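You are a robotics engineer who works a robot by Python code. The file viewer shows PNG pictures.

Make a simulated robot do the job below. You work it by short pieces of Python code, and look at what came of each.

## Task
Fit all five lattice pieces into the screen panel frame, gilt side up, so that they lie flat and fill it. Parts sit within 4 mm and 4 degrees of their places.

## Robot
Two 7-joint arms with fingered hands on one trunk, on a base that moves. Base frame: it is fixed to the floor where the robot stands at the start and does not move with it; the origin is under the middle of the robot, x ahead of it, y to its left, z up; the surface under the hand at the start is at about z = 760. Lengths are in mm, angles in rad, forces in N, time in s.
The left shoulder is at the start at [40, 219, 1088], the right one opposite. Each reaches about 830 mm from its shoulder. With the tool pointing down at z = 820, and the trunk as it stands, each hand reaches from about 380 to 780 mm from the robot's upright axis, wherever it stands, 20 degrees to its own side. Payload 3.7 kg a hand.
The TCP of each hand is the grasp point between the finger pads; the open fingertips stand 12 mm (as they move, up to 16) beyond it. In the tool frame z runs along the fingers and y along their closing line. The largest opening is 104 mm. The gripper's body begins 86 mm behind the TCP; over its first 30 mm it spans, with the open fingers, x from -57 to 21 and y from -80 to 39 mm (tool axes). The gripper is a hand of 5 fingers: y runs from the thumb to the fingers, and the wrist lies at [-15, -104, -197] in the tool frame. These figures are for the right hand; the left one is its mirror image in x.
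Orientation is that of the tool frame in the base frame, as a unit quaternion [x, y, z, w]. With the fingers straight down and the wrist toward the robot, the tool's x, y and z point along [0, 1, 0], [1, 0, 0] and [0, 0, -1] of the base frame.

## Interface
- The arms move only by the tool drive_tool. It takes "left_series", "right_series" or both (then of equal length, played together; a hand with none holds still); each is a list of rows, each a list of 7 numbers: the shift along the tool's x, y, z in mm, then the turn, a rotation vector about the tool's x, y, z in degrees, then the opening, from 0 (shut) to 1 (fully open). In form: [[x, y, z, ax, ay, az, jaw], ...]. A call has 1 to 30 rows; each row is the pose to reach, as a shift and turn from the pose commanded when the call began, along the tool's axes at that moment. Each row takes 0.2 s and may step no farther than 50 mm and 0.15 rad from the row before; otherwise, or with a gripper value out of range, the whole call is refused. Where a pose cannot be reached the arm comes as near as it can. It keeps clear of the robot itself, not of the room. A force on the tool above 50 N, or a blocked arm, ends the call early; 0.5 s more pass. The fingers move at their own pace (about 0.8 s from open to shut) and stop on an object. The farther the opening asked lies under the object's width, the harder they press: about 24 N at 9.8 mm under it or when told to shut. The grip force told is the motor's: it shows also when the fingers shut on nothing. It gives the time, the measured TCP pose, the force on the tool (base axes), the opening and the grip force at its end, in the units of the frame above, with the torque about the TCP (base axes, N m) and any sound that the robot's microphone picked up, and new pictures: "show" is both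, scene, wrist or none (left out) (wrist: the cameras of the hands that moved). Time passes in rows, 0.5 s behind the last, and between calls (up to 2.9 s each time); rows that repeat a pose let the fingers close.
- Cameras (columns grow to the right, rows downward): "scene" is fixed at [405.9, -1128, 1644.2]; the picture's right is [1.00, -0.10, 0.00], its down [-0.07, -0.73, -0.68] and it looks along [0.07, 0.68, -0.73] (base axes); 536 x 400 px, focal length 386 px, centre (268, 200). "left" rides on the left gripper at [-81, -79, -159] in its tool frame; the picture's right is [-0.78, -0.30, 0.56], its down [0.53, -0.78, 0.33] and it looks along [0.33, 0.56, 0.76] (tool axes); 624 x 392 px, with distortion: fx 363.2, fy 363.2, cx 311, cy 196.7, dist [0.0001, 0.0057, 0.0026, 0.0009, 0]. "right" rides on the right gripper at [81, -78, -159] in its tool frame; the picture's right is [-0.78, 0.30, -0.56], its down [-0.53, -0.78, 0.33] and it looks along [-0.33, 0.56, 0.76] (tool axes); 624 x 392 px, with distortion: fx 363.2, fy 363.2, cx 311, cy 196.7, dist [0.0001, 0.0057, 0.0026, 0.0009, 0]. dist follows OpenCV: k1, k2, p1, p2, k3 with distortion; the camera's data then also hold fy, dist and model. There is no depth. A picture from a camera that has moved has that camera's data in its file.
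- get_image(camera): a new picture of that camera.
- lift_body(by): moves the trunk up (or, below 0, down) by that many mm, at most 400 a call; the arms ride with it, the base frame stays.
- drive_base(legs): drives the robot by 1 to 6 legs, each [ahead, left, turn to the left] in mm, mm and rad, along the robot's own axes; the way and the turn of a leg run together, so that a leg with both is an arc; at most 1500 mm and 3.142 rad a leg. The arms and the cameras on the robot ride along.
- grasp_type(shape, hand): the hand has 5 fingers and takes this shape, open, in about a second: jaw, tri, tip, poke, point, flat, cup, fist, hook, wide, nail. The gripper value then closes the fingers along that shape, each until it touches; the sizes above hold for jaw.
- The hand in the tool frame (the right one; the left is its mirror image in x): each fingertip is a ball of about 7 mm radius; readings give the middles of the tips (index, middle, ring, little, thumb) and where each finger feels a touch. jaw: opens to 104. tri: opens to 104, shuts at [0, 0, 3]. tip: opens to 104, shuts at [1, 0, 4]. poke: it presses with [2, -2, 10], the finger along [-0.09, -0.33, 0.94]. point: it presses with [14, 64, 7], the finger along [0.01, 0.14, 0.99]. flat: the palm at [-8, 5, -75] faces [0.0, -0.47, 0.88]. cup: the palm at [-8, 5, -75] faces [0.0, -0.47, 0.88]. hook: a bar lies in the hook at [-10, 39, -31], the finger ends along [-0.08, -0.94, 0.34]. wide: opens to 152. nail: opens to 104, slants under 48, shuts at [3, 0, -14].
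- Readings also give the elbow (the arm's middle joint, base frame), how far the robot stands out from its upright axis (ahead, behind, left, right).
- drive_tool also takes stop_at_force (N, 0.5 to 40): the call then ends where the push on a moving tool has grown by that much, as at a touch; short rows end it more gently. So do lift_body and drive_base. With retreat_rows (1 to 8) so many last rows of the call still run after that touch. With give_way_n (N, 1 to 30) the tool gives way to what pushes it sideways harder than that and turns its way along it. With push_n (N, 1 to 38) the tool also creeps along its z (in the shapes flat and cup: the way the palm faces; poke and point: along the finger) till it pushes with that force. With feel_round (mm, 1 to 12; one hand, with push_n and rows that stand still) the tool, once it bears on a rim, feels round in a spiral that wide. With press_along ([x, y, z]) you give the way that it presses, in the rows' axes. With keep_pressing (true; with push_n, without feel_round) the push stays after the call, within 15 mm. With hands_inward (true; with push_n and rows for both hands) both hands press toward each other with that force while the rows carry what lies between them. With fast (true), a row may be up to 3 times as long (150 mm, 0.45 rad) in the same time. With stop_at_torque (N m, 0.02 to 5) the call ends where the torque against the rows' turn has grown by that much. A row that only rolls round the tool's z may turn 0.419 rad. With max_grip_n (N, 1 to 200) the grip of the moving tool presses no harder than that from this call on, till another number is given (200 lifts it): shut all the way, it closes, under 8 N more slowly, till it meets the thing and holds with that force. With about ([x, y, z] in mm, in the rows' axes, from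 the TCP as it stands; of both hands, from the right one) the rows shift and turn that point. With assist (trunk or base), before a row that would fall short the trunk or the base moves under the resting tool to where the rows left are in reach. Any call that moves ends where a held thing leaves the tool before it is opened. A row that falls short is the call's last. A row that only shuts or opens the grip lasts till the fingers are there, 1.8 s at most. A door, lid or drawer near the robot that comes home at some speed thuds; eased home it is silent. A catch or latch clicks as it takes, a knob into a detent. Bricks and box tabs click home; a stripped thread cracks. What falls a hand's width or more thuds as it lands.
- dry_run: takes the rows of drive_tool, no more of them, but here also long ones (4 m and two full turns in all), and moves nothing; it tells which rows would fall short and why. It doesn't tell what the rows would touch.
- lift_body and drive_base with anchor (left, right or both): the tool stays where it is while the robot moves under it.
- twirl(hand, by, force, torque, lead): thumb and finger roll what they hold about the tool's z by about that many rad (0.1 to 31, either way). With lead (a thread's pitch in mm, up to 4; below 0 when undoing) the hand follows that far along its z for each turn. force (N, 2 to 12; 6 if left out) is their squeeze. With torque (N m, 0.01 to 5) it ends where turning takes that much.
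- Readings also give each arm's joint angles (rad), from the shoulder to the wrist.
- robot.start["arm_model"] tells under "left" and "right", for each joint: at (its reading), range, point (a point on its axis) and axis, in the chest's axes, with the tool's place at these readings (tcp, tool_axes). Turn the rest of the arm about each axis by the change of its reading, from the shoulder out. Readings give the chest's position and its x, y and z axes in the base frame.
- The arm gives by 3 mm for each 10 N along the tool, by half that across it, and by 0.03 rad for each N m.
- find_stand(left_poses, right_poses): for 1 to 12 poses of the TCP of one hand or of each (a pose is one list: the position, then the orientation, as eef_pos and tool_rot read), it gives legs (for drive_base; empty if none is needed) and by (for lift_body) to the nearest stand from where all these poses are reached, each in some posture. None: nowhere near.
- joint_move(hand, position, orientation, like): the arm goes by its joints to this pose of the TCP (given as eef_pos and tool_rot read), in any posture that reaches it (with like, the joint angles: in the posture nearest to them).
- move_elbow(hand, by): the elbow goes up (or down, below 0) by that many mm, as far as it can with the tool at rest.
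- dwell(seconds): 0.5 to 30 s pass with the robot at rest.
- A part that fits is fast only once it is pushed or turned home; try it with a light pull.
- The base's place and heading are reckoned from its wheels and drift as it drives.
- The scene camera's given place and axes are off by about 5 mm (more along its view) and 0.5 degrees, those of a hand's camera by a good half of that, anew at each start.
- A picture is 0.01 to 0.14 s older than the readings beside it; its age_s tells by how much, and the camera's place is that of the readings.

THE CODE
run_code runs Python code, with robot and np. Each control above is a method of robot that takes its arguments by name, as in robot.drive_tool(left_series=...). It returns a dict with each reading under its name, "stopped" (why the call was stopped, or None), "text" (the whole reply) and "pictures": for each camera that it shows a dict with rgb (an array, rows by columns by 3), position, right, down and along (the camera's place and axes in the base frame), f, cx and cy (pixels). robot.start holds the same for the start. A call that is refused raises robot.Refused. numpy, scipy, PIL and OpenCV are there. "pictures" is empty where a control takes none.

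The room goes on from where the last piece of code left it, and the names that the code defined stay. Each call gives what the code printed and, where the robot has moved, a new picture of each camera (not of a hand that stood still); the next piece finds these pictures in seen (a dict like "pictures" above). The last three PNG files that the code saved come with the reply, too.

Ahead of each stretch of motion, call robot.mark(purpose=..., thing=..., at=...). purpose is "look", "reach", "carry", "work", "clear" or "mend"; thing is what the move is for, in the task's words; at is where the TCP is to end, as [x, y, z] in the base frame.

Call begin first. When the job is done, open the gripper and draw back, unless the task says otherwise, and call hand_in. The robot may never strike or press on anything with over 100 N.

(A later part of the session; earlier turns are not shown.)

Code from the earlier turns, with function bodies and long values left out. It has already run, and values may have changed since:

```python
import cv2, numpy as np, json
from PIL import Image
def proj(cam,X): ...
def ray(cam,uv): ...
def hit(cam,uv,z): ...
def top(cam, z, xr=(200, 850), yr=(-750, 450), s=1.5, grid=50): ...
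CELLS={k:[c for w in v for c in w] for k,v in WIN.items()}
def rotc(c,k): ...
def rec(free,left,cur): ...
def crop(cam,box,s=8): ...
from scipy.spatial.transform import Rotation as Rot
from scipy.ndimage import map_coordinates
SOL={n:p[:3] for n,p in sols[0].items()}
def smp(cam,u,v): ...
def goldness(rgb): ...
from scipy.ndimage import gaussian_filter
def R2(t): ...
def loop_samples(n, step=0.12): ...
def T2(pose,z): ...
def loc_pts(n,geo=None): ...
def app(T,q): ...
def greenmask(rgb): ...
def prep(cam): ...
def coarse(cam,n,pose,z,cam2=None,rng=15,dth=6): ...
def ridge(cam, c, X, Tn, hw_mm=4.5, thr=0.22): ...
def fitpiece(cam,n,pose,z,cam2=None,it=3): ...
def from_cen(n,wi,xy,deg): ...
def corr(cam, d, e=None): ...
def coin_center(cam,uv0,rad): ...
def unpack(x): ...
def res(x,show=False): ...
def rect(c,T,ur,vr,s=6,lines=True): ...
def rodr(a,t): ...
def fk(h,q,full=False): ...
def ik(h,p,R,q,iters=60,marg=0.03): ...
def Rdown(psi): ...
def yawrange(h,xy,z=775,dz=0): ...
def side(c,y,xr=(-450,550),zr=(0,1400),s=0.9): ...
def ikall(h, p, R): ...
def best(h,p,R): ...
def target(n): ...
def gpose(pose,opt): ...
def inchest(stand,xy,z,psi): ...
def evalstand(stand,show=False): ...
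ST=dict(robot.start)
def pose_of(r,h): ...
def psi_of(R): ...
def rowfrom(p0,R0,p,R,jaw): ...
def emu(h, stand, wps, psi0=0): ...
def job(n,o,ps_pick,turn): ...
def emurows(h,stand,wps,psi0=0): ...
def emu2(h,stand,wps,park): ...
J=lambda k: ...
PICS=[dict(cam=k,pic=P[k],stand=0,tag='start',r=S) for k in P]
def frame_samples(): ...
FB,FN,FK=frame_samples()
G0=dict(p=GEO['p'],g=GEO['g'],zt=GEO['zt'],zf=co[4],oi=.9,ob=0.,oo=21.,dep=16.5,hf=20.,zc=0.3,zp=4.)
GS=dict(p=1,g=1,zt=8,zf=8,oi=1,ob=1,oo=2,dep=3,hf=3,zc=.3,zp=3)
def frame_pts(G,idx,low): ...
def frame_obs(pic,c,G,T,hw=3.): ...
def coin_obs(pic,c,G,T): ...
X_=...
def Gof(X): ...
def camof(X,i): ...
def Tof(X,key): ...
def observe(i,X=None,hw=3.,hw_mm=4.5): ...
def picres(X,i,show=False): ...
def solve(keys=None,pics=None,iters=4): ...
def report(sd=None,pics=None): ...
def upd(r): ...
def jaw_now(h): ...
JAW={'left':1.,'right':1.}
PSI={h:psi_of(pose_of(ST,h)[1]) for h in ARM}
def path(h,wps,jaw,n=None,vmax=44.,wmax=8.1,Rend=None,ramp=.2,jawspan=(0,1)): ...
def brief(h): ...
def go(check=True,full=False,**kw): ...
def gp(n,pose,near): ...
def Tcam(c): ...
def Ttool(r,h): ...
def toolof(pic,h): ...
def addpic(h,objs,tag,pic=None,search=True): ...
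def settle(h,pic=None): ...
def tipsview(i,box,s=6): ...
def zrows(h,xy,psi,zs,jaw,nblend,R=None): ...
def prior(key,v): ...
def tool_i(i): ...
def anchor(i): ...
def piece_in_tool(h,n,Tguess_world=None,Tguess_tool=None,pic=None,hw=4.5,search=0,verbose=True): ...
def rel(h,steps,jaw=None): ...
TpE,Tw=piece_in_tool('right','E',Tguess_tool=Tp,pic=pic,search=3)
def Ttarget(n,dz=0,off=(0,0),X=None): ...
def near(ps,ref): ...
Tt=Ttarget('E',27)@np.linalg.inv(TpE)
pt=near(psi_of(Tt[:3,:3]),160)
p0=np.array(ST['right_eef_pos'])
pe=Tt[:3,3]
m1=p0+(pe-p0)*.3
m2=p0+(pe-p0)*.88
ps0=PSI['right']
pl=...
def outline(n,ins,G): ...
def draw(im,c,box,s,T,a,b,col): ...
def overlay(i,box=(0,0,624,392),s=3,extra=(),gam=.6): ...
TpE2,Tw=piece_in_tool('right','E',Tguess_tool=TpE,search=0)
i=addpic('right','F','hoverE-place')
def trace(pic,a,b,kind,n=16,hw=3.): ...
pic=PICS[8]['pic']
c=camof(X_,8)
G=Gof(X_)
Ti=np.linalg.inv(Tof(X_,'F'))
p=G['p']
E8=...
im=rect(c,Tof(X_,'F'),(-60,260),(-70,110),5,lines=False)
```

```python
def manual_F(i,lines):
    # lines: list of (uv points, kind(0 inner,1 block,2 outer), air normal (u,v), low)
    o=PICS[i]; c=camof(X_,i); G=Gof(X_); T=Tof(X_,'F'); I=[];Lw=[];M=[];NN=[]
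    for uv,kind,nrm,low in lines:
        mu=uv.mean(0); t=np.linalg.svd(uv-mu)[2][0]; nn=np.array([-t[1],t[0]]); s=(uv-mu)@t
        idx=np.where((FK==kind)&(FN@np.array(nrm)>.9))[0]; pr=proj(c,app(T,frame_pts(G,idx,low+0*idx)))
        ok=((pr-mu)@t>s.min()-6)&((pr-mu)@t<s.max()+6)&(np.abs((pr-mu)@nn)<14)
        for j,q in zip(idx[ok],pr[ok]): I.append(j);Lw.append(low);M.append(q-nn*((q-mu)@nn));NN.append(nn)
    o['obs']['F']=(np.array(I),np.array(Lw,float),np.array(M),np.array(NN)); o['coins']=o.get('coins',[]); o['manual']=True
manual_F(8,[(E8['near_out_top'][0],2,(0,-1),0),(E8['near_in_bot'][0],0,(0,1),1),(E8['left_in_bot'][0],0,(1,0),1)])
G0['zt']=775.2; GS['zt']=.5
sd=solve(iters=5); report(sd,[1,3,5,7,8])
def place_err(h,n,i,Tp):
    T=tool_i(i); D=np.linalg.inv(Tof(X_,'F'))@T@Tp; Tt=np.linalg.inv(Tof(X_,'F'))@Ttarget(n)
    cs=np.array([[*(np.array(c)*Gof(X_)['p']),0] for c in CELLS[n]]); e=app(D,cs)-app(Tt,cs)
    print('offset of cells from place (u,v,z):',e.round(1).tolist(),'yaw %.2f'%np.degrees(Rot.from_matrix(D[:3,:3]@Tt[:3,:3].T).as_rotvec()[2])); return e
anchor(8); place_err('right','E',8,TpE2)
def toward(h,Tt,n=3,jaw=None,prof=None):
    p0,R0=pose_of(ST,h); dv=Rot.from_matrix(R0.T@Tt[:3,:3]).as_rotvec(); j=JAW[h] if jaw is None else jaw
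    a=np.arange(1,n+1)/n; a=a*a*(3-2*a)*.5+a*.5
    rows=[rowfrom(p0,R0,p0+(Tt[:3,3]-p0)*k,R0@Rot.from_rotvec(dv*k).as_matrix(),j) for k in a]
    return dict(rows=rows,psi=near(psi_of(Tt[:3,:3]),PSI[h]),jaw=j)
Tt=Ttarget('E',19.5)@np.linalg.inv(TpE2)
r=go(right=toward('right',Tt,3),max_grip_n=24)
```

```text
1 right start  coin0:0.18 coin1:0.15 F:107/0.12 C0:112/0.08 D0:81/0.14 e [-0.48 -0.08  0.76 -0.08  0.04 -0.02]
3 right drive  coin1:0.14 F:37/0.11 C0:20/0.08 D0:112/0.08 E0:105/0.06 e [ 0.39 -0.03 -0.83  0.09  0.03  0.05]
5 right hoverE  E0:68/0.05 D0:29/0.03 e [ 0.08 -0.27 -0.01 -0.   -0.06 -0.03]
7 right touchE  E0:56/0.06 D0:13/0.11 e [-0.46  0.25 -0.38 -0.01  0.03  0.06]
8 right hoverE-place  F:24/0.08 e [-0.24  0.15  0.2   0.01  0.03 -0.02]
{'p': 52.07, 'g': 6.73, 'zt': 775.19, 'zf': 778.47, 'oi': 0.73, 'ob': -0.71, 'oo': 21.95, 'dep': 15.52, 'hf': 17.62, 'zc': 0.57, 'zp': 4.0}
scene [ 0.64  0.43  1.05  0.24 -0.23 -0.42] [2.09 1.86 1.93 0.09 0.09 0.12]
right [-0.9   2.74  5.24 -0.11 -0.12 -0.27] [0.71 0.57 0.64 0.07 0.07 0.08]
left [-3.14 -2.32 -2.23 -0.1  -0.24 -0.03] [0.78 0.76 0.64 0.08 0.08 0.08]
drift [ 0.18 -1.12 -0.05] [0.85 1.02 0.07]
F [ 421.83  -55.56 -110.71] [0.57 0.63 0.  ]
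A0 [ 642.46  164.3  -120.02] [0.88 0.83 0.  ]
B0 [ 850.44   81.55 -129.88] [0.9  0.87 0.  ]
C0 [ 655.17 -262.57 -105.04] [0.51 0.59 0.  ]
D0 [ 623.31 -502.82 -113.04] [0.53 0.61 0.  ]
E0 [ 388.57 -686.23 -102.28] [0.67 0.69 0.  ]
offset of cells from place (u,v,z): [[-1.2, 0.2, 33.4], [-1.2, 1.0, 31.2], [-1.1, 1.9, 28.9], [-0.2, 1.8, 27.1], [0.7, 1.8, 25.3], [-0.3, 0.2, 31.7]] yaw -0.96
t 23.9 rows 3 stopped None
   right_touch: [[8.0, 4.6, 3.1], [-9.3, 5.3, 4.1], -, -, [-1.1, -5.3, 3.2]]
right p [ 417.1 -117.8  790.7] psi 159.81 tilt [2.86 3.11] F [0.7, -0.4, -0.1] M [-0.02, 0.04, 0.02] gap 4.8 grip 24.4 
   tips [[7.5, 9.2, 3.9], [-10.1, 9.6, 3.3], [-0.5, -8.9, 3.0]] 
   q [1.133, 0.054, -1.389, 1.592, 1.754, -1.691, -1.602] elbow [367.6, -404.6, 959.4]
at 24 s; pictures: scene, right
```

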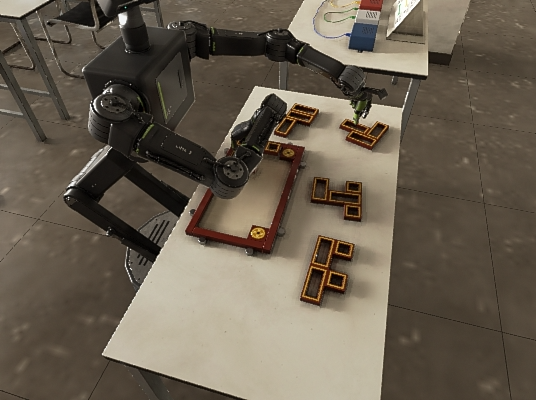

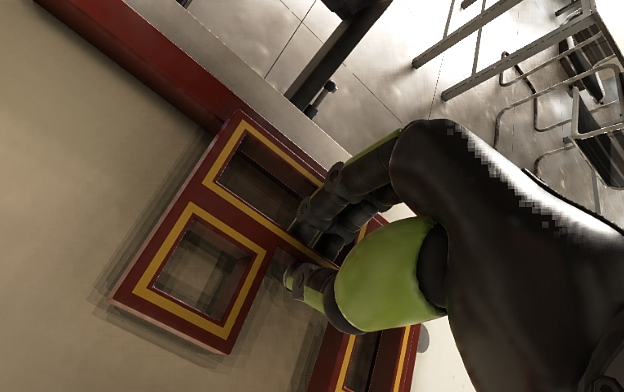

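```python
def edge_trace(i,kind,nrm,low,a0,a1,mode='red',hw=4.,n=14):
    """trace a frame edge between two along-coordinates (mm), starting from the model's line"""
    c=camof(X_,i); G=Gof(X_); p=G['p']; T=Tof(X_,'F'); ax=0 if nrm[0] else 1; sg=nrm[ax]; hi=(7.5,3.5)[ax]*p
    val={0:(-p/2-G['oi'] if sg>0 else hi+G['oi']),2:(hi+G['oo'] if sg>0 else -p/2-G['oo'])}[kind]
    z=-(G['hf'] if kind==2 else G['dep'])*low; X=np.zeros((2,3)); X[:,ax]=val; X[:,1-ax]=[a0,a1]; X[:,2]=z
    a,b=proj(c,app(T,X)); uv=trace(PICS[i]['pic'],a,b,mode,n,hw); uv=trace(PICS[i]['pic'],*[np.array([np.polyval(np.polyfit(np.arange(n),uv[:,k],1),j) for k in(0,1)]) for j in(0,n-1)],mode,n,2.5)
    Y=app(np.linalg.inv(T),hit(c,uv,G['zf']+z)); print('edge',kind,nrm,low,'err',(Y[:,ax]-val).round(1))
    return (uv,kind,nrm,low)
TpE3,Tw=piece_in_tool('right','E',Tguess_tool=TpE2)
i=addpic('right','F','E low'); PICS[i]['obs']={}; print(tool_i(i)[:3,3],Tt[:3,3])
L=[edge_trace(i,2,(0,-1),0,140,200),edge_trace(i,0,(0,1),1,140,220)]
overlay(i,(0,0,460,392),4,extra=[('E',Tw,(0,255,0))]).save('a.png')
im=rect(camof(X_,i),Tof(X_,'F'),(-60,260),(-70,110),5,lines=True); Image.fromarray((255*np.clip(im/200.,0,1)**.6).astype(np.uint8)).save('b.png')
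place_err('right','E',i,TpE3);
```

```text
E pts 54 res 0.08 TCP in piece [45.41 81.98 -2.28] yaw of tool y 90.23 piece normal in tool (deg) [-3.89 -2.35]
[ 417.401 -117.807  793.14 ] [ 420.651 -117.269  794.977]
edge 2 (0, -1) 0 err [-1.5 -1.6 -1.6 -1.5 -1.5 -1.4 -1.4 -1.6 -1.6 -1.6 -1.5 -1.4 -1.5 -1.4]
edge 0 (0, 1) 1 err [-1.4 -1.4 -1.5 -1.3 -1.4 -1.3 -1.4 -1.5 -1.4 -1.6 -1.5 -1.5 -1.5 -1.5]
offset of cells from place (u,v,z): [[1.2, -4.1, 17.2], [1.2, -4.3, 17.2], [1.2, -4.5, 17.2], [0.9, -4.5, 16.6], [0.7, -4.5, 16.0], [0.9, -4.1, 16.6]] yaw 0.25
at 24 s; pictures: a.png, b.png
```

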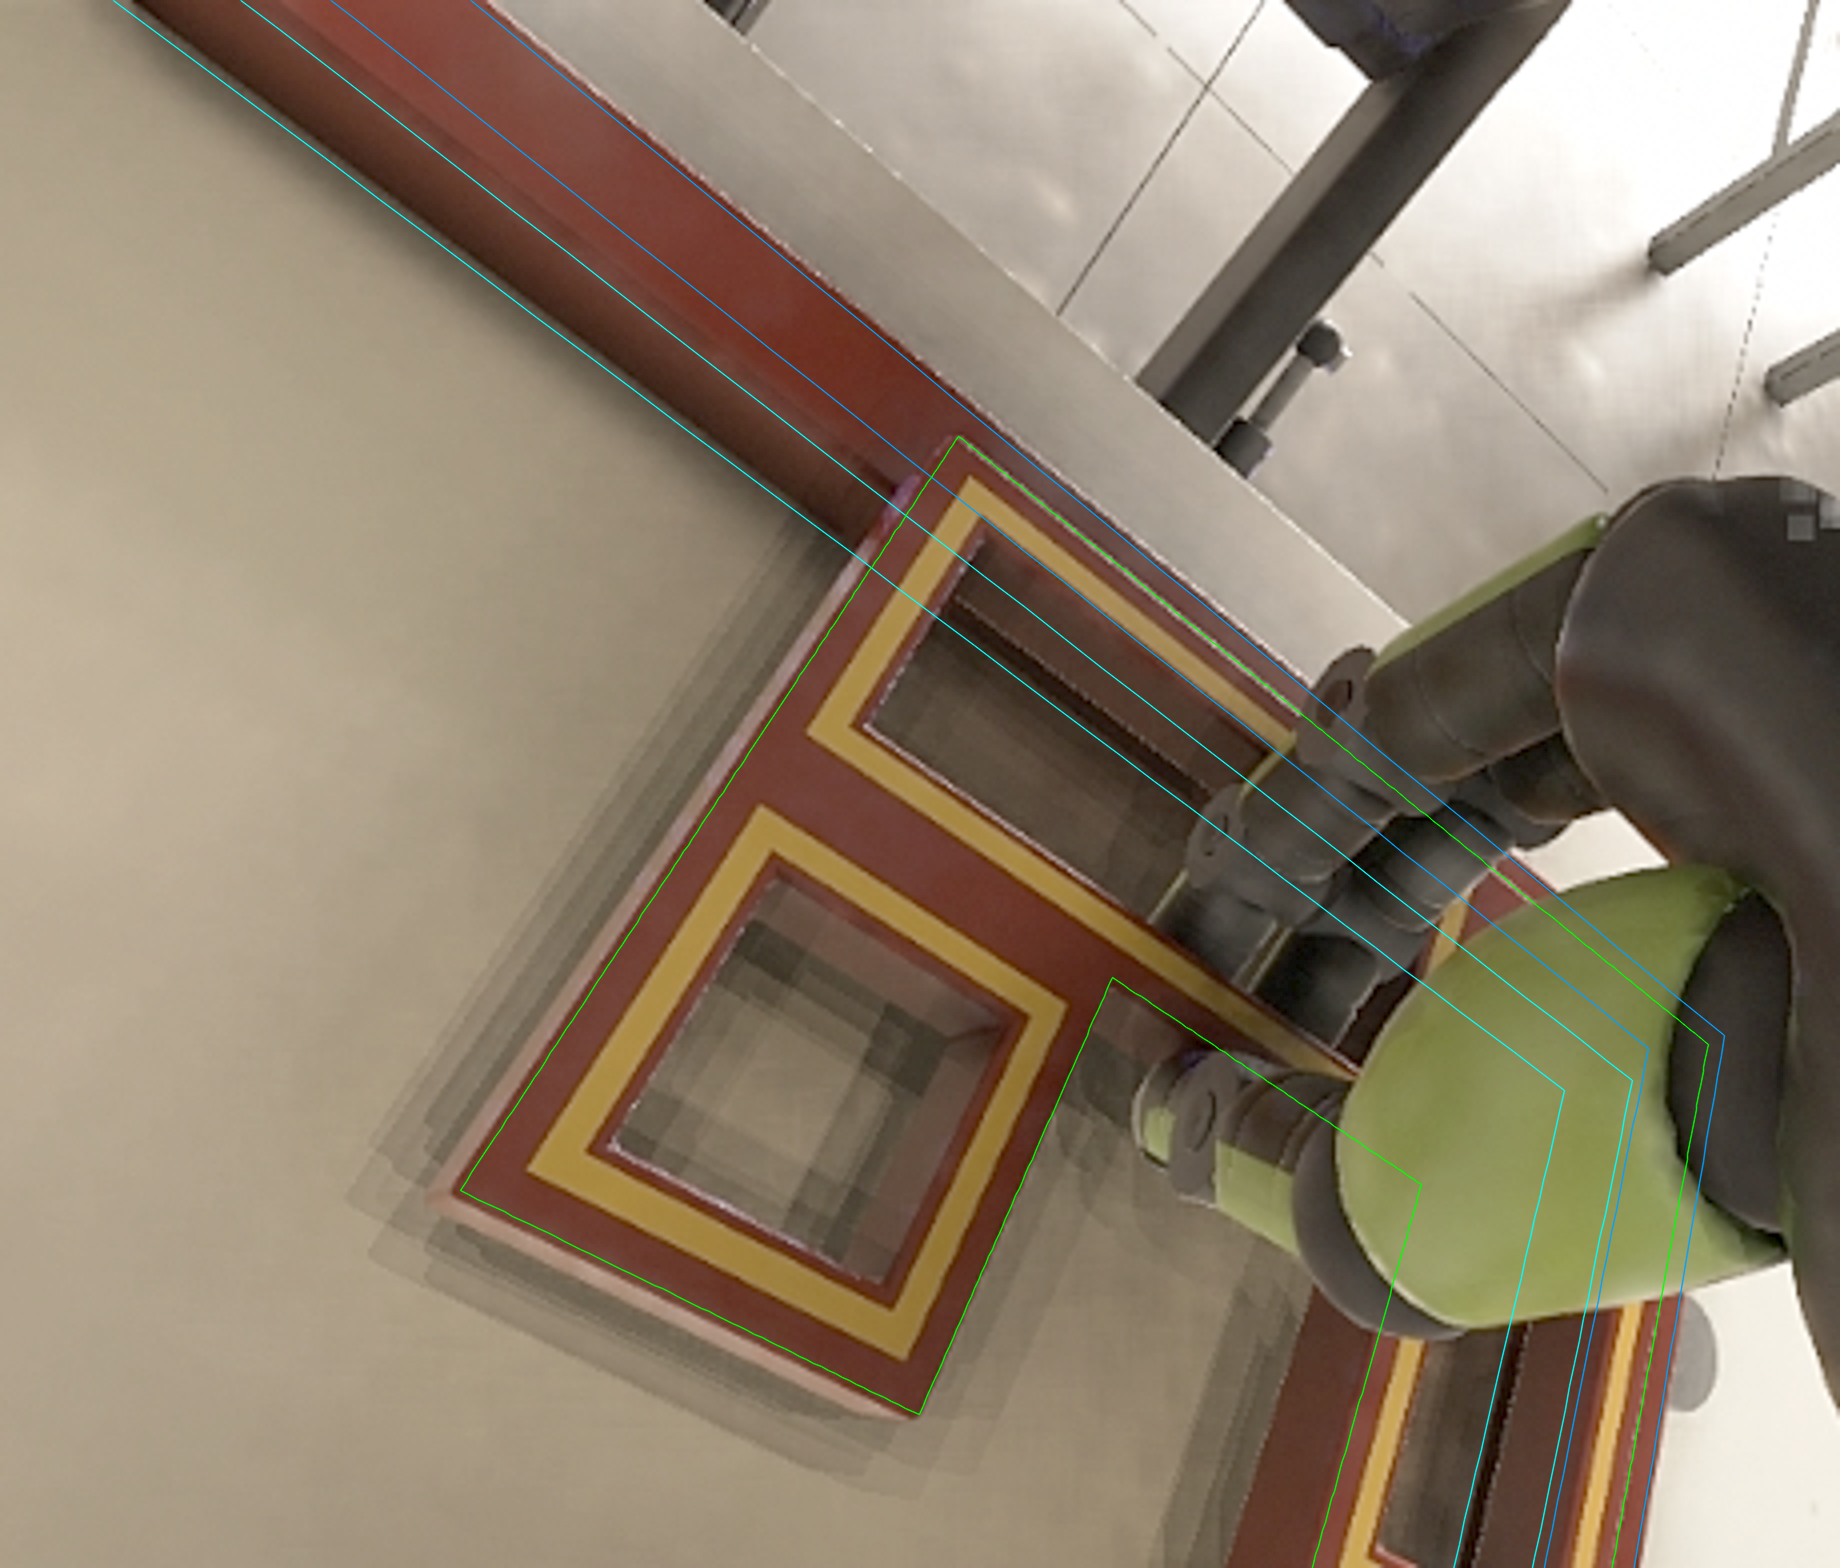

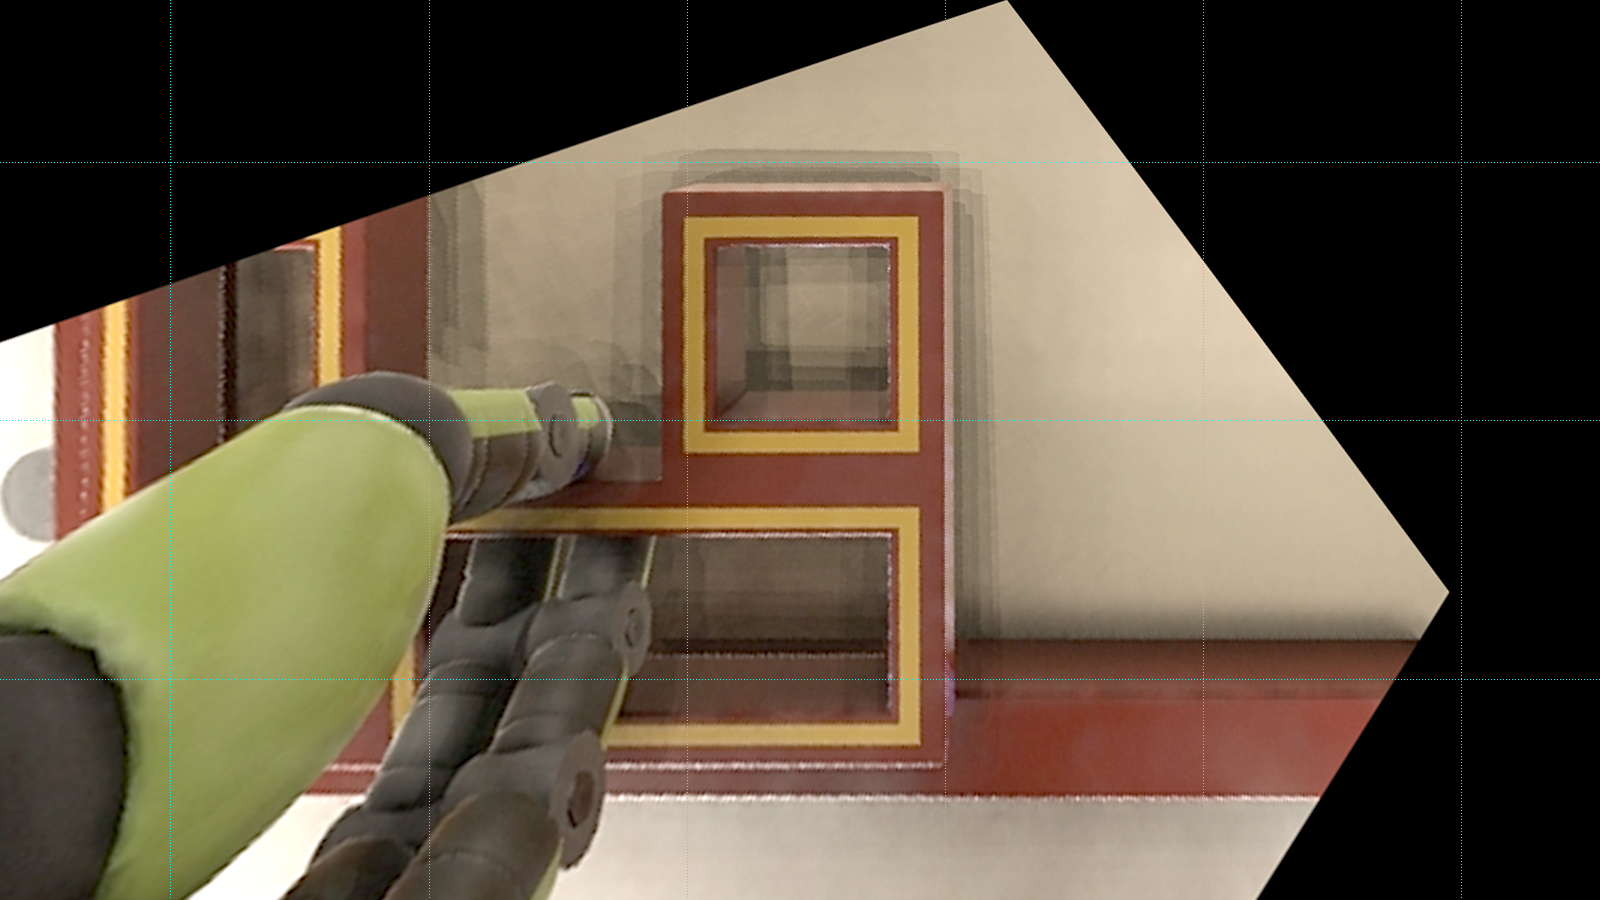

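```python
L.append(edge_trace(9,2,(-1,0),0,12,40,hw=3.5,n=8))
manual_F(9,L); solve(keys=['e9'],pics=[9]); picres(X_,9,True); anchor(9); e=place_err('right','E',9,TpE3)
def fshift(h,du,dv,dz,n=2,dyaw=0,jaw=None):
    T=Ttool(ST,h); Tt=T.copy(); Tt[:3,3]+=Tof(X_,'F')[:3,:3]@[du,dv,dz]; Tt[:3,:3]=Rot.from_euler('z',dyaw,degrees=True).as_matrix()@T[:3,:3]
    return toward(h,Tt,n,jaw)
r=go(right=fshift('right',0,3.3,0.8),check=False)
pic=robot.get_image(camera='right')['pictures']['right']
TpE3,Tw=piece_in_tool('right','E',Tguess_tool=TpE3,pic=pic)
i=addpic('right','F','E low2',pic); PICS[i]['obs']={}; print(tool_i(i)[:3,3])
L=[edge_trace(i,2,(0,-1),0,140,200),edge_trace(i,0,(0,1),1,140,220),edge_trace(i,2,(-1,0),0,16,42,hw=3.5,n=8)]
manual_F(i,L); solve(keys=[f'e{i}'],pics=[i]); picres(X_,i,True); anchor(i); e=place_err('right','E',i,TpE3)
```

```text
edge 2 (-1, 0) 0 err [-1.3 -1.2 -1.2 -1.3 -1.4 -1.2 -1.2 -1.3]
9 right E low  F:18/0.12 e [ 0.5  -0.38 -0.64 -0.05 -0.06  0.01]
offset of cells from place (u,v,z): [[1.4, -3.3, 16.4], [1.4, -3.5, 16.4], [1.4, -3.8, 16.4], [1.2, -3.8, 15.9], [0.9, -3.8, 15.3], [1.2, -3.3, 15.9]] yaw 0.26
t 24.6 rows 2 stopped None
   right_touch: [[7.5, 5.3, 2.7], [-10.3, 5.2, 4.1], -, -, [-0.7, -4.9, 3.0]]
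right p [ 420.4 -119.4  792.8] psi 159.81 tilt [2.86 3.11] F [-0.9, 0.3, 0.1] M [-0.01, 0.02, -0.02] gap 4.8 grip 24.5 
   tips [[7.5, 9.2, 3.9], [-10.1, 9.6, 3.3], [-0.5, -8.9, 3.0]] 
   q [1.136, 0.054, -1.388, 1.581, 1.754, -1.696, -1.611] elbow [368.5, -405.8, 958.1]
E pts 54 res 0.09 TCP in piece [45.45 81.82 -2.24] yaw of tool y 90.10 piece normal in tool (deg) [-3.4  -1.14]
[ 419.939 -119.302  793.111]
edge 2 (0, -1) 0 err [-1.4 -1.6 -1.6 -1.5 -1.2 -1.5 -1.3 -1.4 -1.4 -1.4 -1.4 -1.3 -1.3 -1.3]
edge 0 (0, 1) 1 err [-1.1 -1.4 -1.3 -1.3 -1.5 -1.4 -1.4 -1.3 -1.3 -1.4 -1.4 -1.3 -1.5 -1.5]
edge 2 (-1, 0) 0 err [-0.4 -0.3 -0.4 -0.5 -0.5 -0.4 -0.4 -0.5]
10 right E low2  F:17/0.13 e [ 0.64 -0.17 -0.42 -0.01 -0.07  0.  ]
offset of cells from place (u,v,z): [[1.7, -0.4, 15.8], [1.7, -0.8, 16.2], [1.7, -1.2, 16.6], [1.3, -1.2, 17.2], [0.9, -1.2, 17.7], [1.3, -0.4, 16.3]] yaw 0.43
at 25 s; pictures: scene
```

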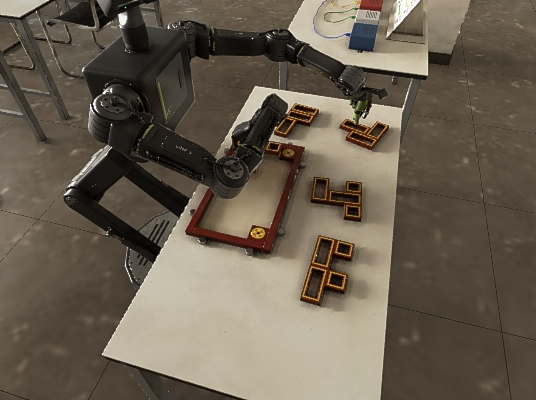

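```python
def insert_rows(h,du,dv,dyaw,depth,dR=None,first=(0.0,1.0),fast=2.2,slow=1.0,slowfrom=4.):
    p0,R0=pose_of(ST,h); lat=Tof(X_,'F')[:3,:3]@[du,dv,0]; rv=Rot.from_matrix(R0.T@Rot.from_euler('z',dyaw,degrees=True).as_matrix()@R0).as_rotvec() if dR is None else dR
    ds=list(first)
    while ds[-1]<depth+2.5: ds.append(ds[-1]+(fast if ds[-1]<depth-slowfrom else slow))
    rows=[]
    for k,d in enumerate(ds):
        a=min(1,(k+1)/len(first)); rows.append(rowfrom(p0,R0,p0+lat*a-[0,0,d],R0@Rot.from_rotvec(rv*a).as_matrix(),JAW[h]))
    return dict(rows=rows,psi=PSI[h],jaw=JAW[h])
r=go(right=insert_rows('right',-0.6,0.7,-0.35,16.8),stop_at_force=4.0,check=False)
pic=robot.get_image(camera='right')['pictures']['right']
TpE4,Tw=piece_in_tool('right','E',Tguess_tool=TpE3,pic=pic)
i=addpic('right','F','E down',pic); PICS[i]['obs']={}; print(tool_i(i)[:3,3])
L=[edge_trace(i,2,(0,-1),0,130,190),edge_trace(i,0,(0,1),1,140,205),edge_trace(i,2,(-1,0),0,20,44,hw=3.5,n=8)]
manual_F(i,L); solve(keys=[f'e{i}'],pics=[i]); picres(X_,i,True); anchor(i); e=place_err('right','E',i,TpE4)
im=rect(camof(X_,i),Tof(X_,'F'),(-60,260),(-70,110),5,lines=True); Image.fromarray((255*np.clip(im/200.,0,1)**.6).astype(np.uint8)).save('b.png')
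```

```text
t 27.0 rows 14 stopped stopped in row 10 (right hand): the force on the tool changed by as much as was asked; the commanded pose now lies on the row's line, as far along as the tool got
   right_touch: [[7.1, 4.2, 3.0], [-4.4, 6.4, 3.3], -, -, [-0.3, -5.2, 2.7]]
right p [ 422.6 -119.6  779.8] psi 159.32 tilt [3.06 2.82] F [0.9, -1.0, 0.7] M [-0.03, -0.06, -0.03] gap 4.4 grip 24.0 
   tips [[8.0, 8.8, 3.2], [-4.9, 9.5, 4.4], [-0.2, -8.9, 3.3]] 
   q [1.119, 0.054, -1.398, 1.566, 1.733, -1.682, -1.627] elbow [362.9, -404.2, 954.2]
E pts 57 res 0.07 TCP in piece [45.84 81.49 -2.46] yaw of tool y 88.50 piece normal in tool (deg) [-3.7   3.79]
[ 421.506 -119.088  781.608]
edge 2 (0, -1) 0 err [-1.6 -1.8 -1.7 -1.7 -1.8 -1.6 -1.5 -1.7 -1.6 -1.5 -1.7 -1.6 -1.5 -1.5]
edge 0 (0, 1) 1 err [-1.6 -1.5 -1.6 -1.5 -1.6 -1.5 -1.5 -1.5 -1.4 -1.4 -1.5 -1.5 -1.5 -1.4]
edge 2 (-1, 0) 0 err [-1.  -1.1 -1.  -1.  -1.1 -1.1 -1.1 -1. ]
11 right E down  F:15/0.13 e [ 0.58 -0.28 -0.62 -0.03 -0.06  0.  ]
offset of cells from place (u,v,z): [[1.9, 1.4, 2.6], [1.9, 0.1, 2.6], [1.9, -1.3, 2.7], [0.6, -1.6, 7.8], [-0.8, -1.9, 12.9], [0.5, 1.1, 7.7]] yaw 1.50
at 27 s; pictures: scene, right, b.png
```

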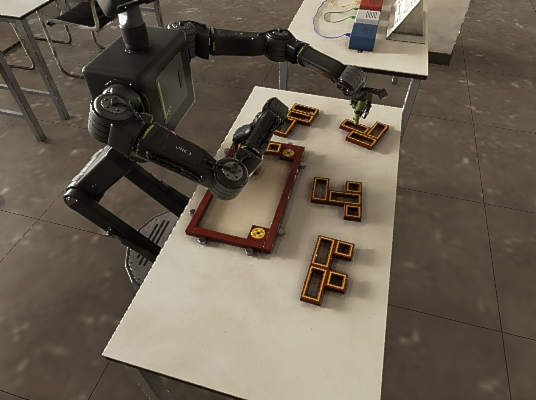

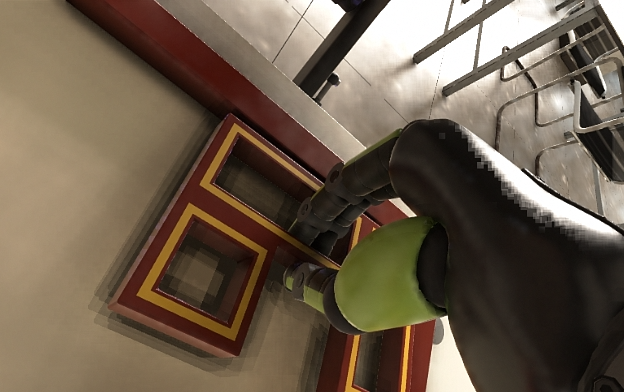

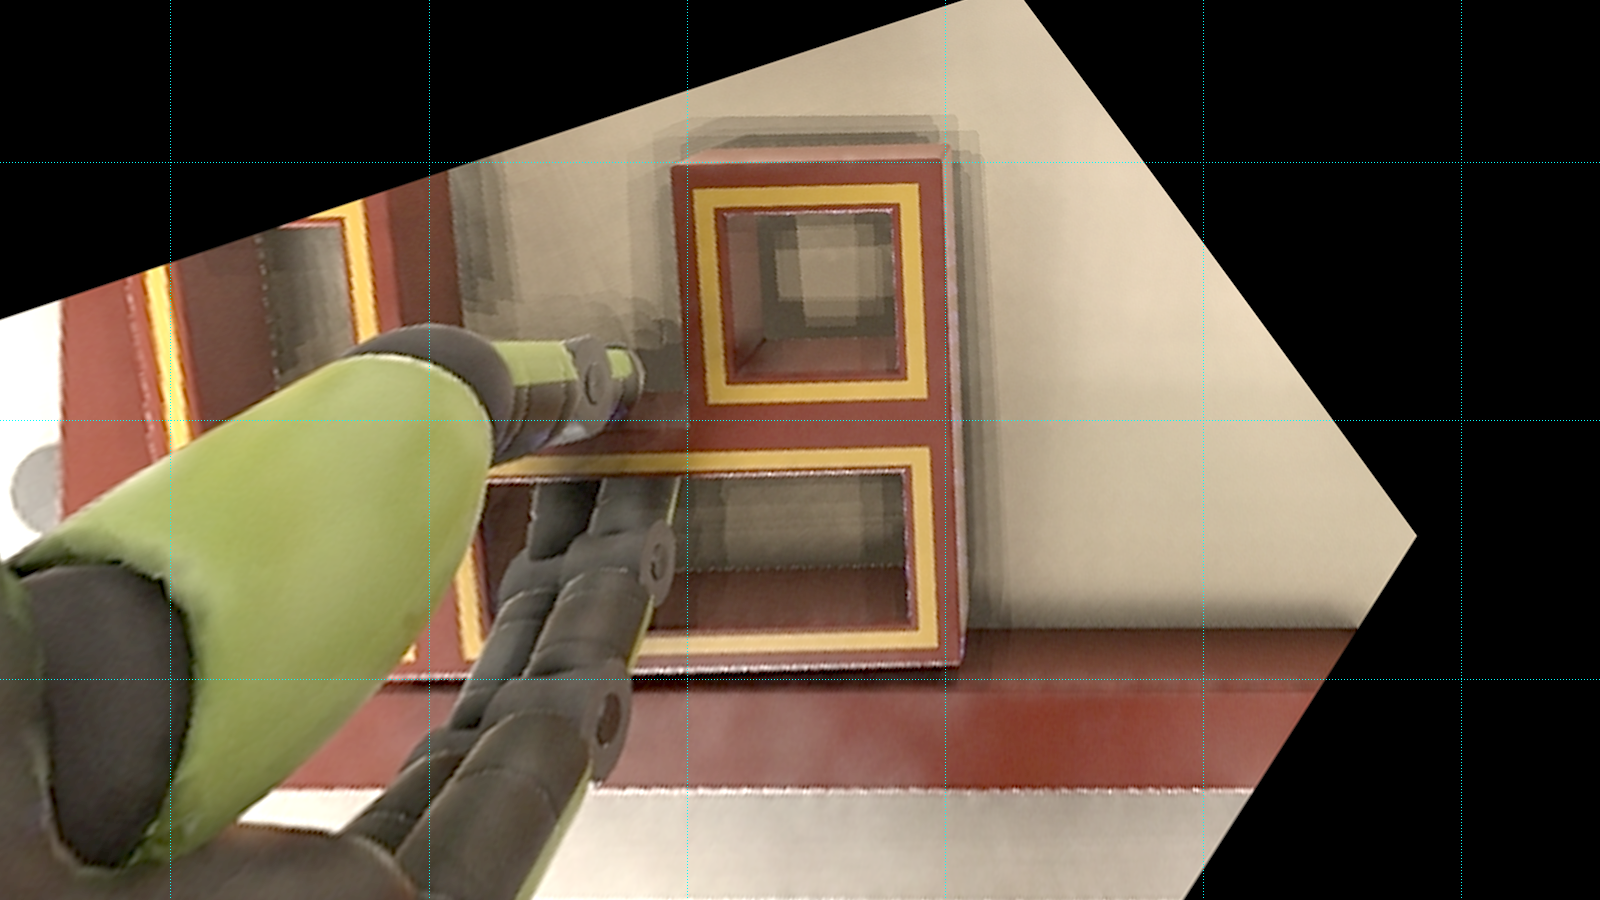

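```python
TwE=tool_i(11)@TpE4
overlay(11,(280,180,470,392),6,extra=[('E',TwE@np.eye(4),(0,255,0))]).save('a.png')
ims=[robot.get_image(camera='scene')['pictures']['scene'] for _ in range(6)]
sc=dict(ims[0]); sc['rgb']=np.mean([p['rgb'] for p in ims],0).round().astype(np.uint8)
PICS.append(dict(cam='scene',pic=sc,stand=0,tag='tmp',objs=[])); overlay(len(PICS)-1,(250,125,310,175),22,extra=[('E',TwE,(0,255,0))],gam=.8).save('b.png'); PICS.pop()
D=np.linalg.inv(Tof(X_,'F'))@TwE; p=Gof(X_)['p']; k=p/2-1.1
for nm,q in dict(tip_left=(2*p+k,-k),tip_right=(2*p-k,-k),near_left=(2*p+k,2*p+k),near_right=(-k,2*p+k)).items():
    print(nm,app(D,np.array([[*q,0],[*q,-15]])).round(1).tolist())
print('limits u',-p/2-.73,'v',-p/2-.73,2.5*p+.7)
```

```text
tip_left [[-26.4, 126.4, 15.4], [-26.4, 127.9, 0.4]]
tip_right [[23.5, 127.8, 15.3], [23.4, 129.2, 0.4]]
near_left [[-22.3, -26.8, 0.3], [-22.4, -25.3, -14.6]]
near_right [[131.6, -22.7, 0.1], [131.6, -21.3, -14.8]]
limits u -26.767028632030712 v -26.767028632030712 130.88514316015355
at 27 s; pictures: a.png, b.png
```

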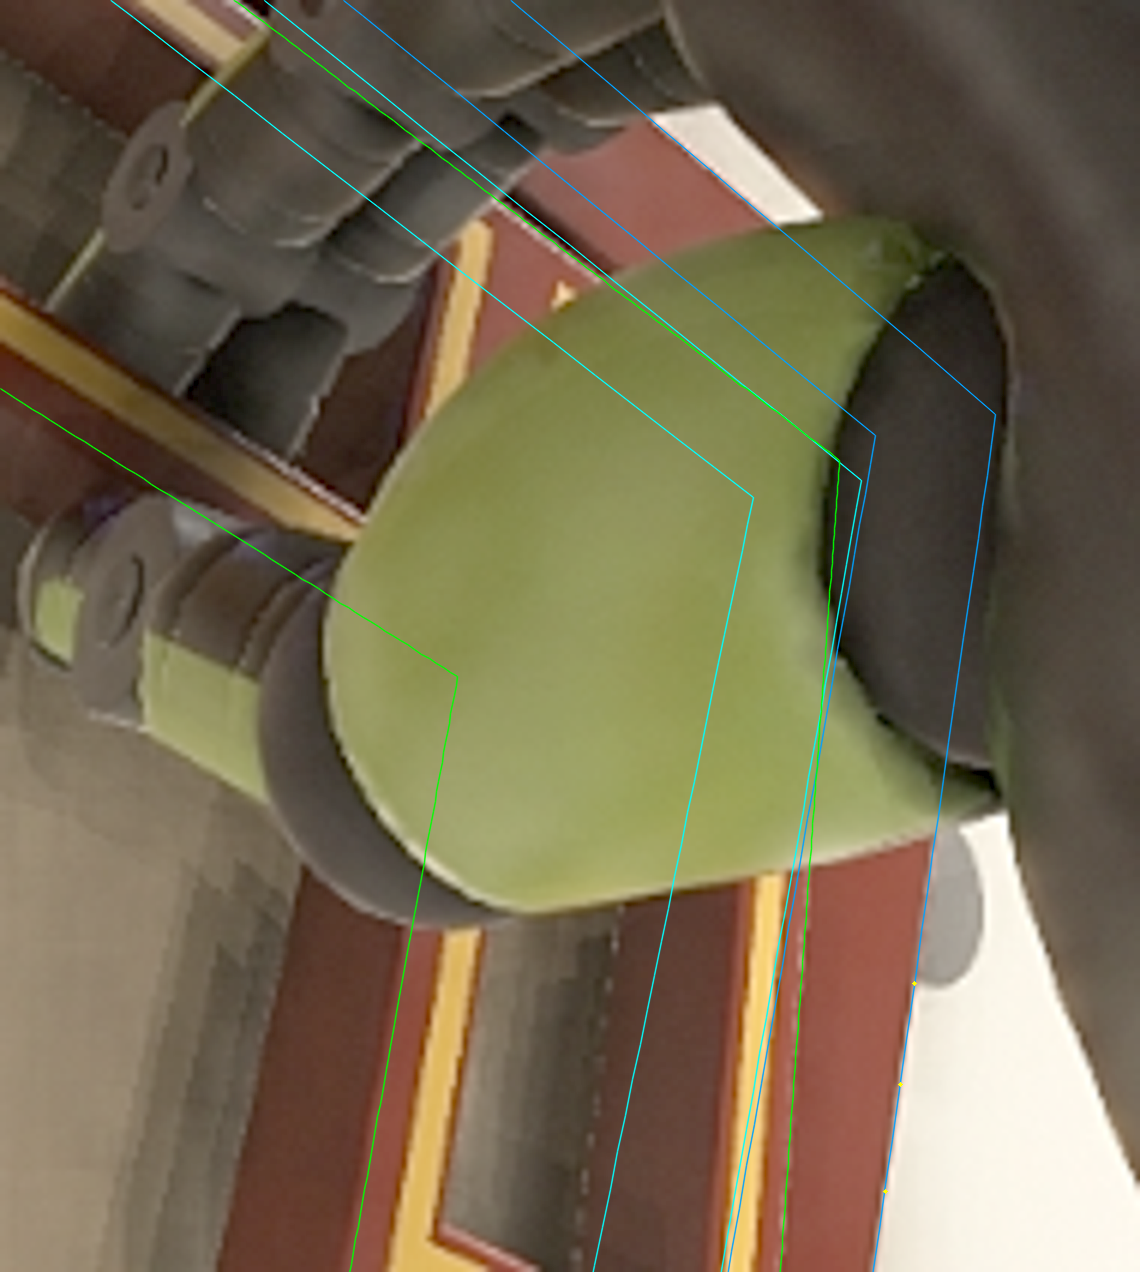

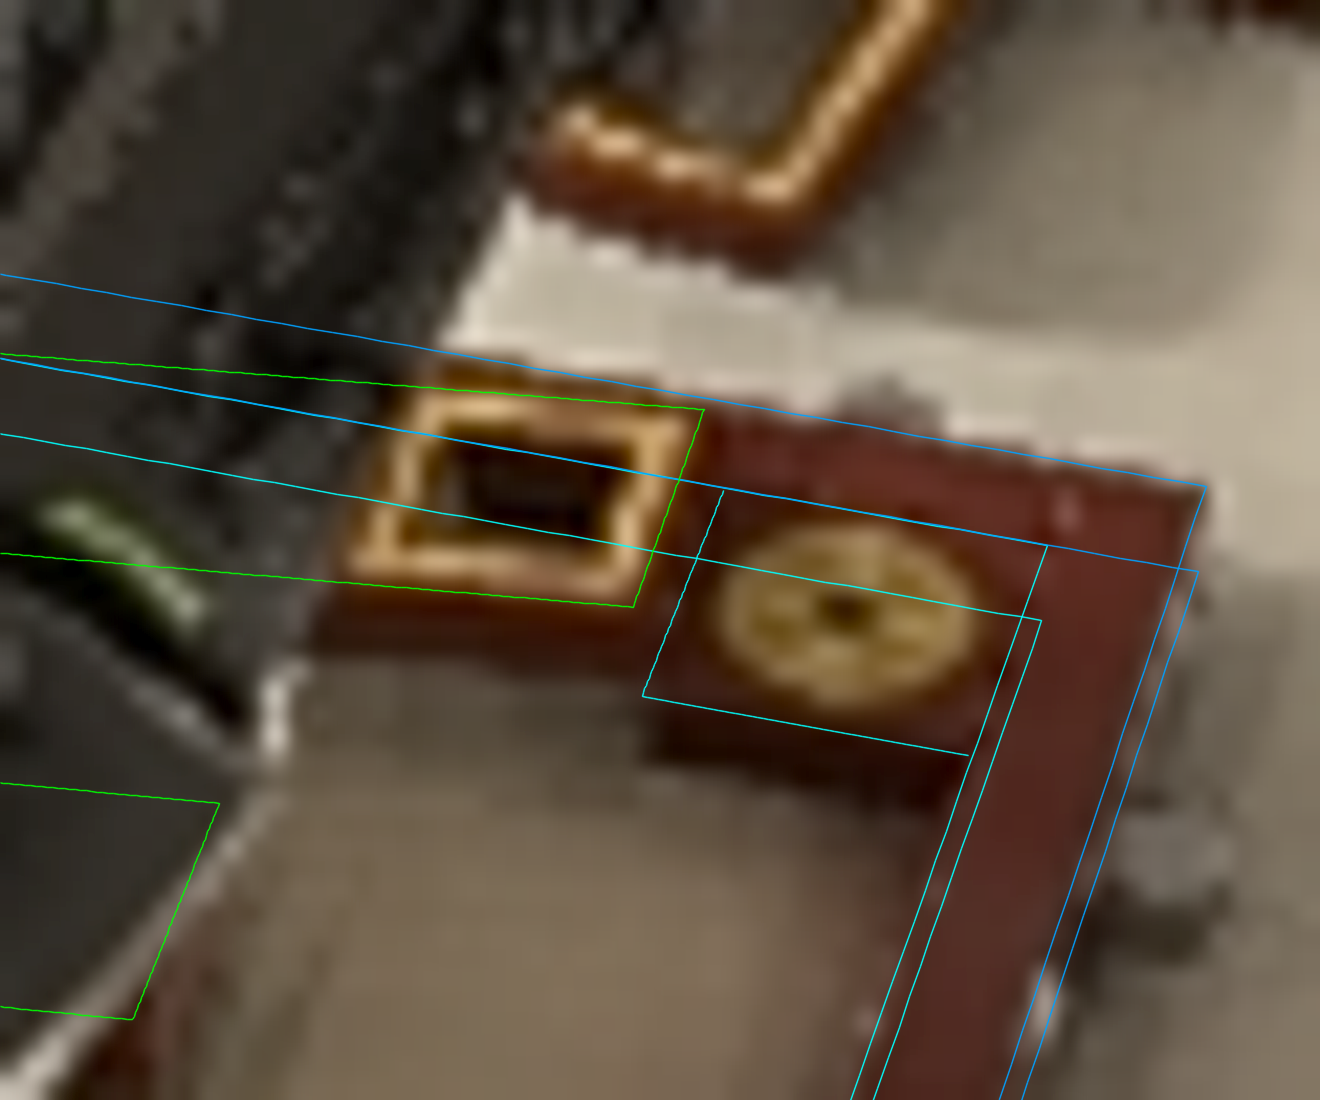

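```python
def corners(h,n,i,Tp):
    D=np.linalg.inv(Tof(X_,'F'))@tool_i(i)@Tp; Tt=np.linalg.inv(Tof(X_,'F'))@Ttarget(n); pts=np.unique(np.round([e for s in outline(n,1.1,Gof(X_)) for e in s],1),axis=0)
    from scipy.spatial import ConvexHull
    pts=pts[ConvexHull(pts).vertices]
    for q in pts:
        a=app(D,np.array([[*q,-15.]]))[0]; b=app(Tt,np.array([[*q,-15.]]))[0]; print('  bottom corner at',b[:2].round(0),'off',(a-b).round(1))
def lookE(tag,Tp):
    pic=robot.get_image(camera='right')['pictures']['right']
    Tp,Tw=piece_in_tool('right','E',Tguess_tool=Tp,pic=pic,search=3)
    i=addpic('right','F',tag,pic); PICS[i]['obs']={}; print(tool_i(i)[:3,3])
    L=[edge_trace(i,2,(0,-1),0,130,190),edge_trace(i,0,(0,1),1,140,205),edge_trace(i,2,(-1,0),0,20,44,hw=3.5,n=8)]
    manual_F(i,L); solve(keys=[f'e{i}'],pics=[i]); anchor(i); place_err('right','E',i,Tp); corners('right','E',i,Tp); return Tp,i
robot.mark(purpose='mend',thing='lattice piece E (hook shape)',at=[421.,-119.,776.])
r=go(right=fshift('right',0.6,-1.1,0.4,n=3,dyaw=-1.6),check=False)
TpE5,i=lookE('E turn',TpE4)
```

```text
t 27.9 rows 3 stopped None
   right_touch: [[7.7, 3.4, 2.7], [-5.3, 5.3, 3.4], -, -, [1.3, -5.0, 3.1]]
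right p [ 419.3 -118.4  779.8] psi 158.09 tilt [2.93 3.23] F [-0.3, -0.7, 0.0] M [0.0, 0.04, -0.01] gap 3.9 grip 23.4 
   tips [[9.7, 9.3, 3.4], [-5.1, 9.2, 4.0], [-0.4, -10.0, 2.9]] 
   q [1.11, 0.065, -1.395, 1.578, 1.731, -1.67, -1.607] elbow [361.8, -404.5, 952.0]
E pts 59 res 0.09 TCP in piece [46.33 82.05 -2.19] yaw of tool y 88.59 piece normal in tool (deg) [-4.42 -0.38]
[ 421.318 -119.067  781.362]
edge 2 (0, -1) 0 err [-0.3 -0.5 -0.5 -0.6 -0.5 -0.6 -0.5 -0.4 -0.2 -0.6 -0.4 -0.6 -0.4 -0.4]
edge 0 (0, 1) 1 err [-0.3 -0.2 -0.2 -0.4 -0.3 -0.3 -0.4 -0.3 -0.4 -0.4 -0.3 -0.4 -0.3 -0.3]
edge 2 (-1, 0) 0 err [-1.4 -1.5 -1.5 -1.4 -1.4 -1.5 -1.5 -1.5]
offset of cells from place (u,v,z): [[2.3, -0.1, 4.4], [2.3, -0.1, 4.1], [2.3, -0.2, 3.7], [2.2, -0.2, 4.8], [2.1, -0.2, 5.8], [2.2, -0.1, 5.4]] yaw 0.06
  bottom corner at [129. -25.] off [2.4 0.2 4. ]
  bottom corner at [129.  77.] off [2.3 0.2 6.1]
  bottom corner at [ 25. 129.] off [2.2 0.1 6.5]
  bottom corner at [-25. 129.] off [2.2 0.1 6.2]
  bottom corner at [-25. -25.] off [2.4 0.1 3.1]
at 28 s; pictures: scene
```

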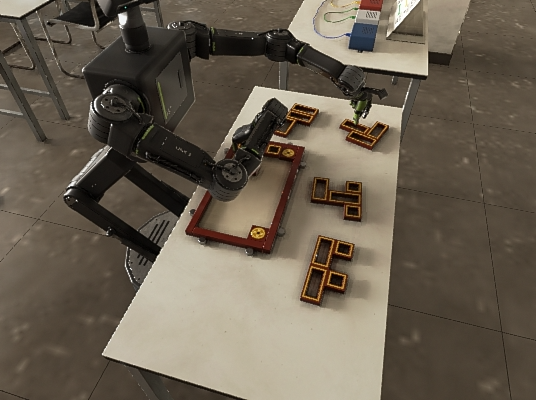

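```python
robot.mark(purpose='carry',thing='lattice piece E (hook shape)',at=[421.,-117.,775.])
r=go(right=insert_rows('right',-2.3,0,0,4.8,first=(0.8,1.8,2.8),slowfrom=9),stop_at_force=4.0,check=False)
TpE6,i=lookE('E set',TpE5)
im=rect(camof(X_,i),Tof(X_,'F'),(-60,260),(-70,110),5,lines=True); Image.fromarray((255*np.clip(im/200.,0,1)**.6).astype(np.uint8)).save('b.png')
```

```text
t 30.0 rows 8 stopped stopped in row 8 (right hand): the force on the tool changed by as much as was asked; the commanded pose now lies on the row's line, as far along as the tool got
   right_touch: [[9.2, 4.7, 4.5], [-6.9, 4.8, 3.4], -, -, [1.3, -5.1, 3.0]]
right p [ 422.3 -116.6  775.5] psi 158.09 tilt [2.93 3.23] F [0.5, 0.5, 0.8] M [-0.01, 0.05, 0.02] gap 4.6 grip 23.8 
   tips [[8.1, 9.7, 3.7], [-7.5, 8.9, 3.1], [1.1, -10.0, 3.1]] 
   q [1.105, 0.059, -1.398, 1.566, 1.724, -1.667, -1.616] elbow [366.4, -407.3, 949.4]
E pts 55 res 0.07 TCP in piece [46.26 82.24 -2.2 ] yaw of tool y 89.18 piece normal in tool (deg) [-4.13 -1.59]
[ 421.829 -118.25   776.383]
edge 2 (0, -1) 0 err [ 1.1  1.   1.2  1.1  1.   1.1  1.2  1.2  1.1  1.1  1.1  1.1  1.2 -0.6]
edge 0 (0, 1) 1 err [0.7 0.7 1.  0.9 1.  0.9 0.9 0.9 1.  1.  0.8 0.9 0.9 1. ]
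edge 2 (-1, 0) 0 err [1.3 1.2 1.2 1.2 1.1 1.1 1.1 1.1]
offset of cells from place (u,v,z): [[0.3, -0.6, 0.7], [0.3, -0.1, 0.7], [0.3, 0.3, 0.7], [0.8, 0.3, 0.8], [1.2, 0.3, 0.8], [0.8, -0.6, 0.7]] yaw -0.47
  bottom corner at [129. -25.] off [ 0.1 -0.7  0.6]
  bottom corner at [129.  77.] off [ 0.9 -0.8  0.7]
  bottom corner at [ 25. 129.] off [1.4 0.1 0.8]
  bottom corner at [-25. 129.] off [1.4 0.5 0.8]
  bottom corner at [-25. -25.] off [0.1 0.5 0.7]
at 30 s; pictures: scene, right, b.png
```

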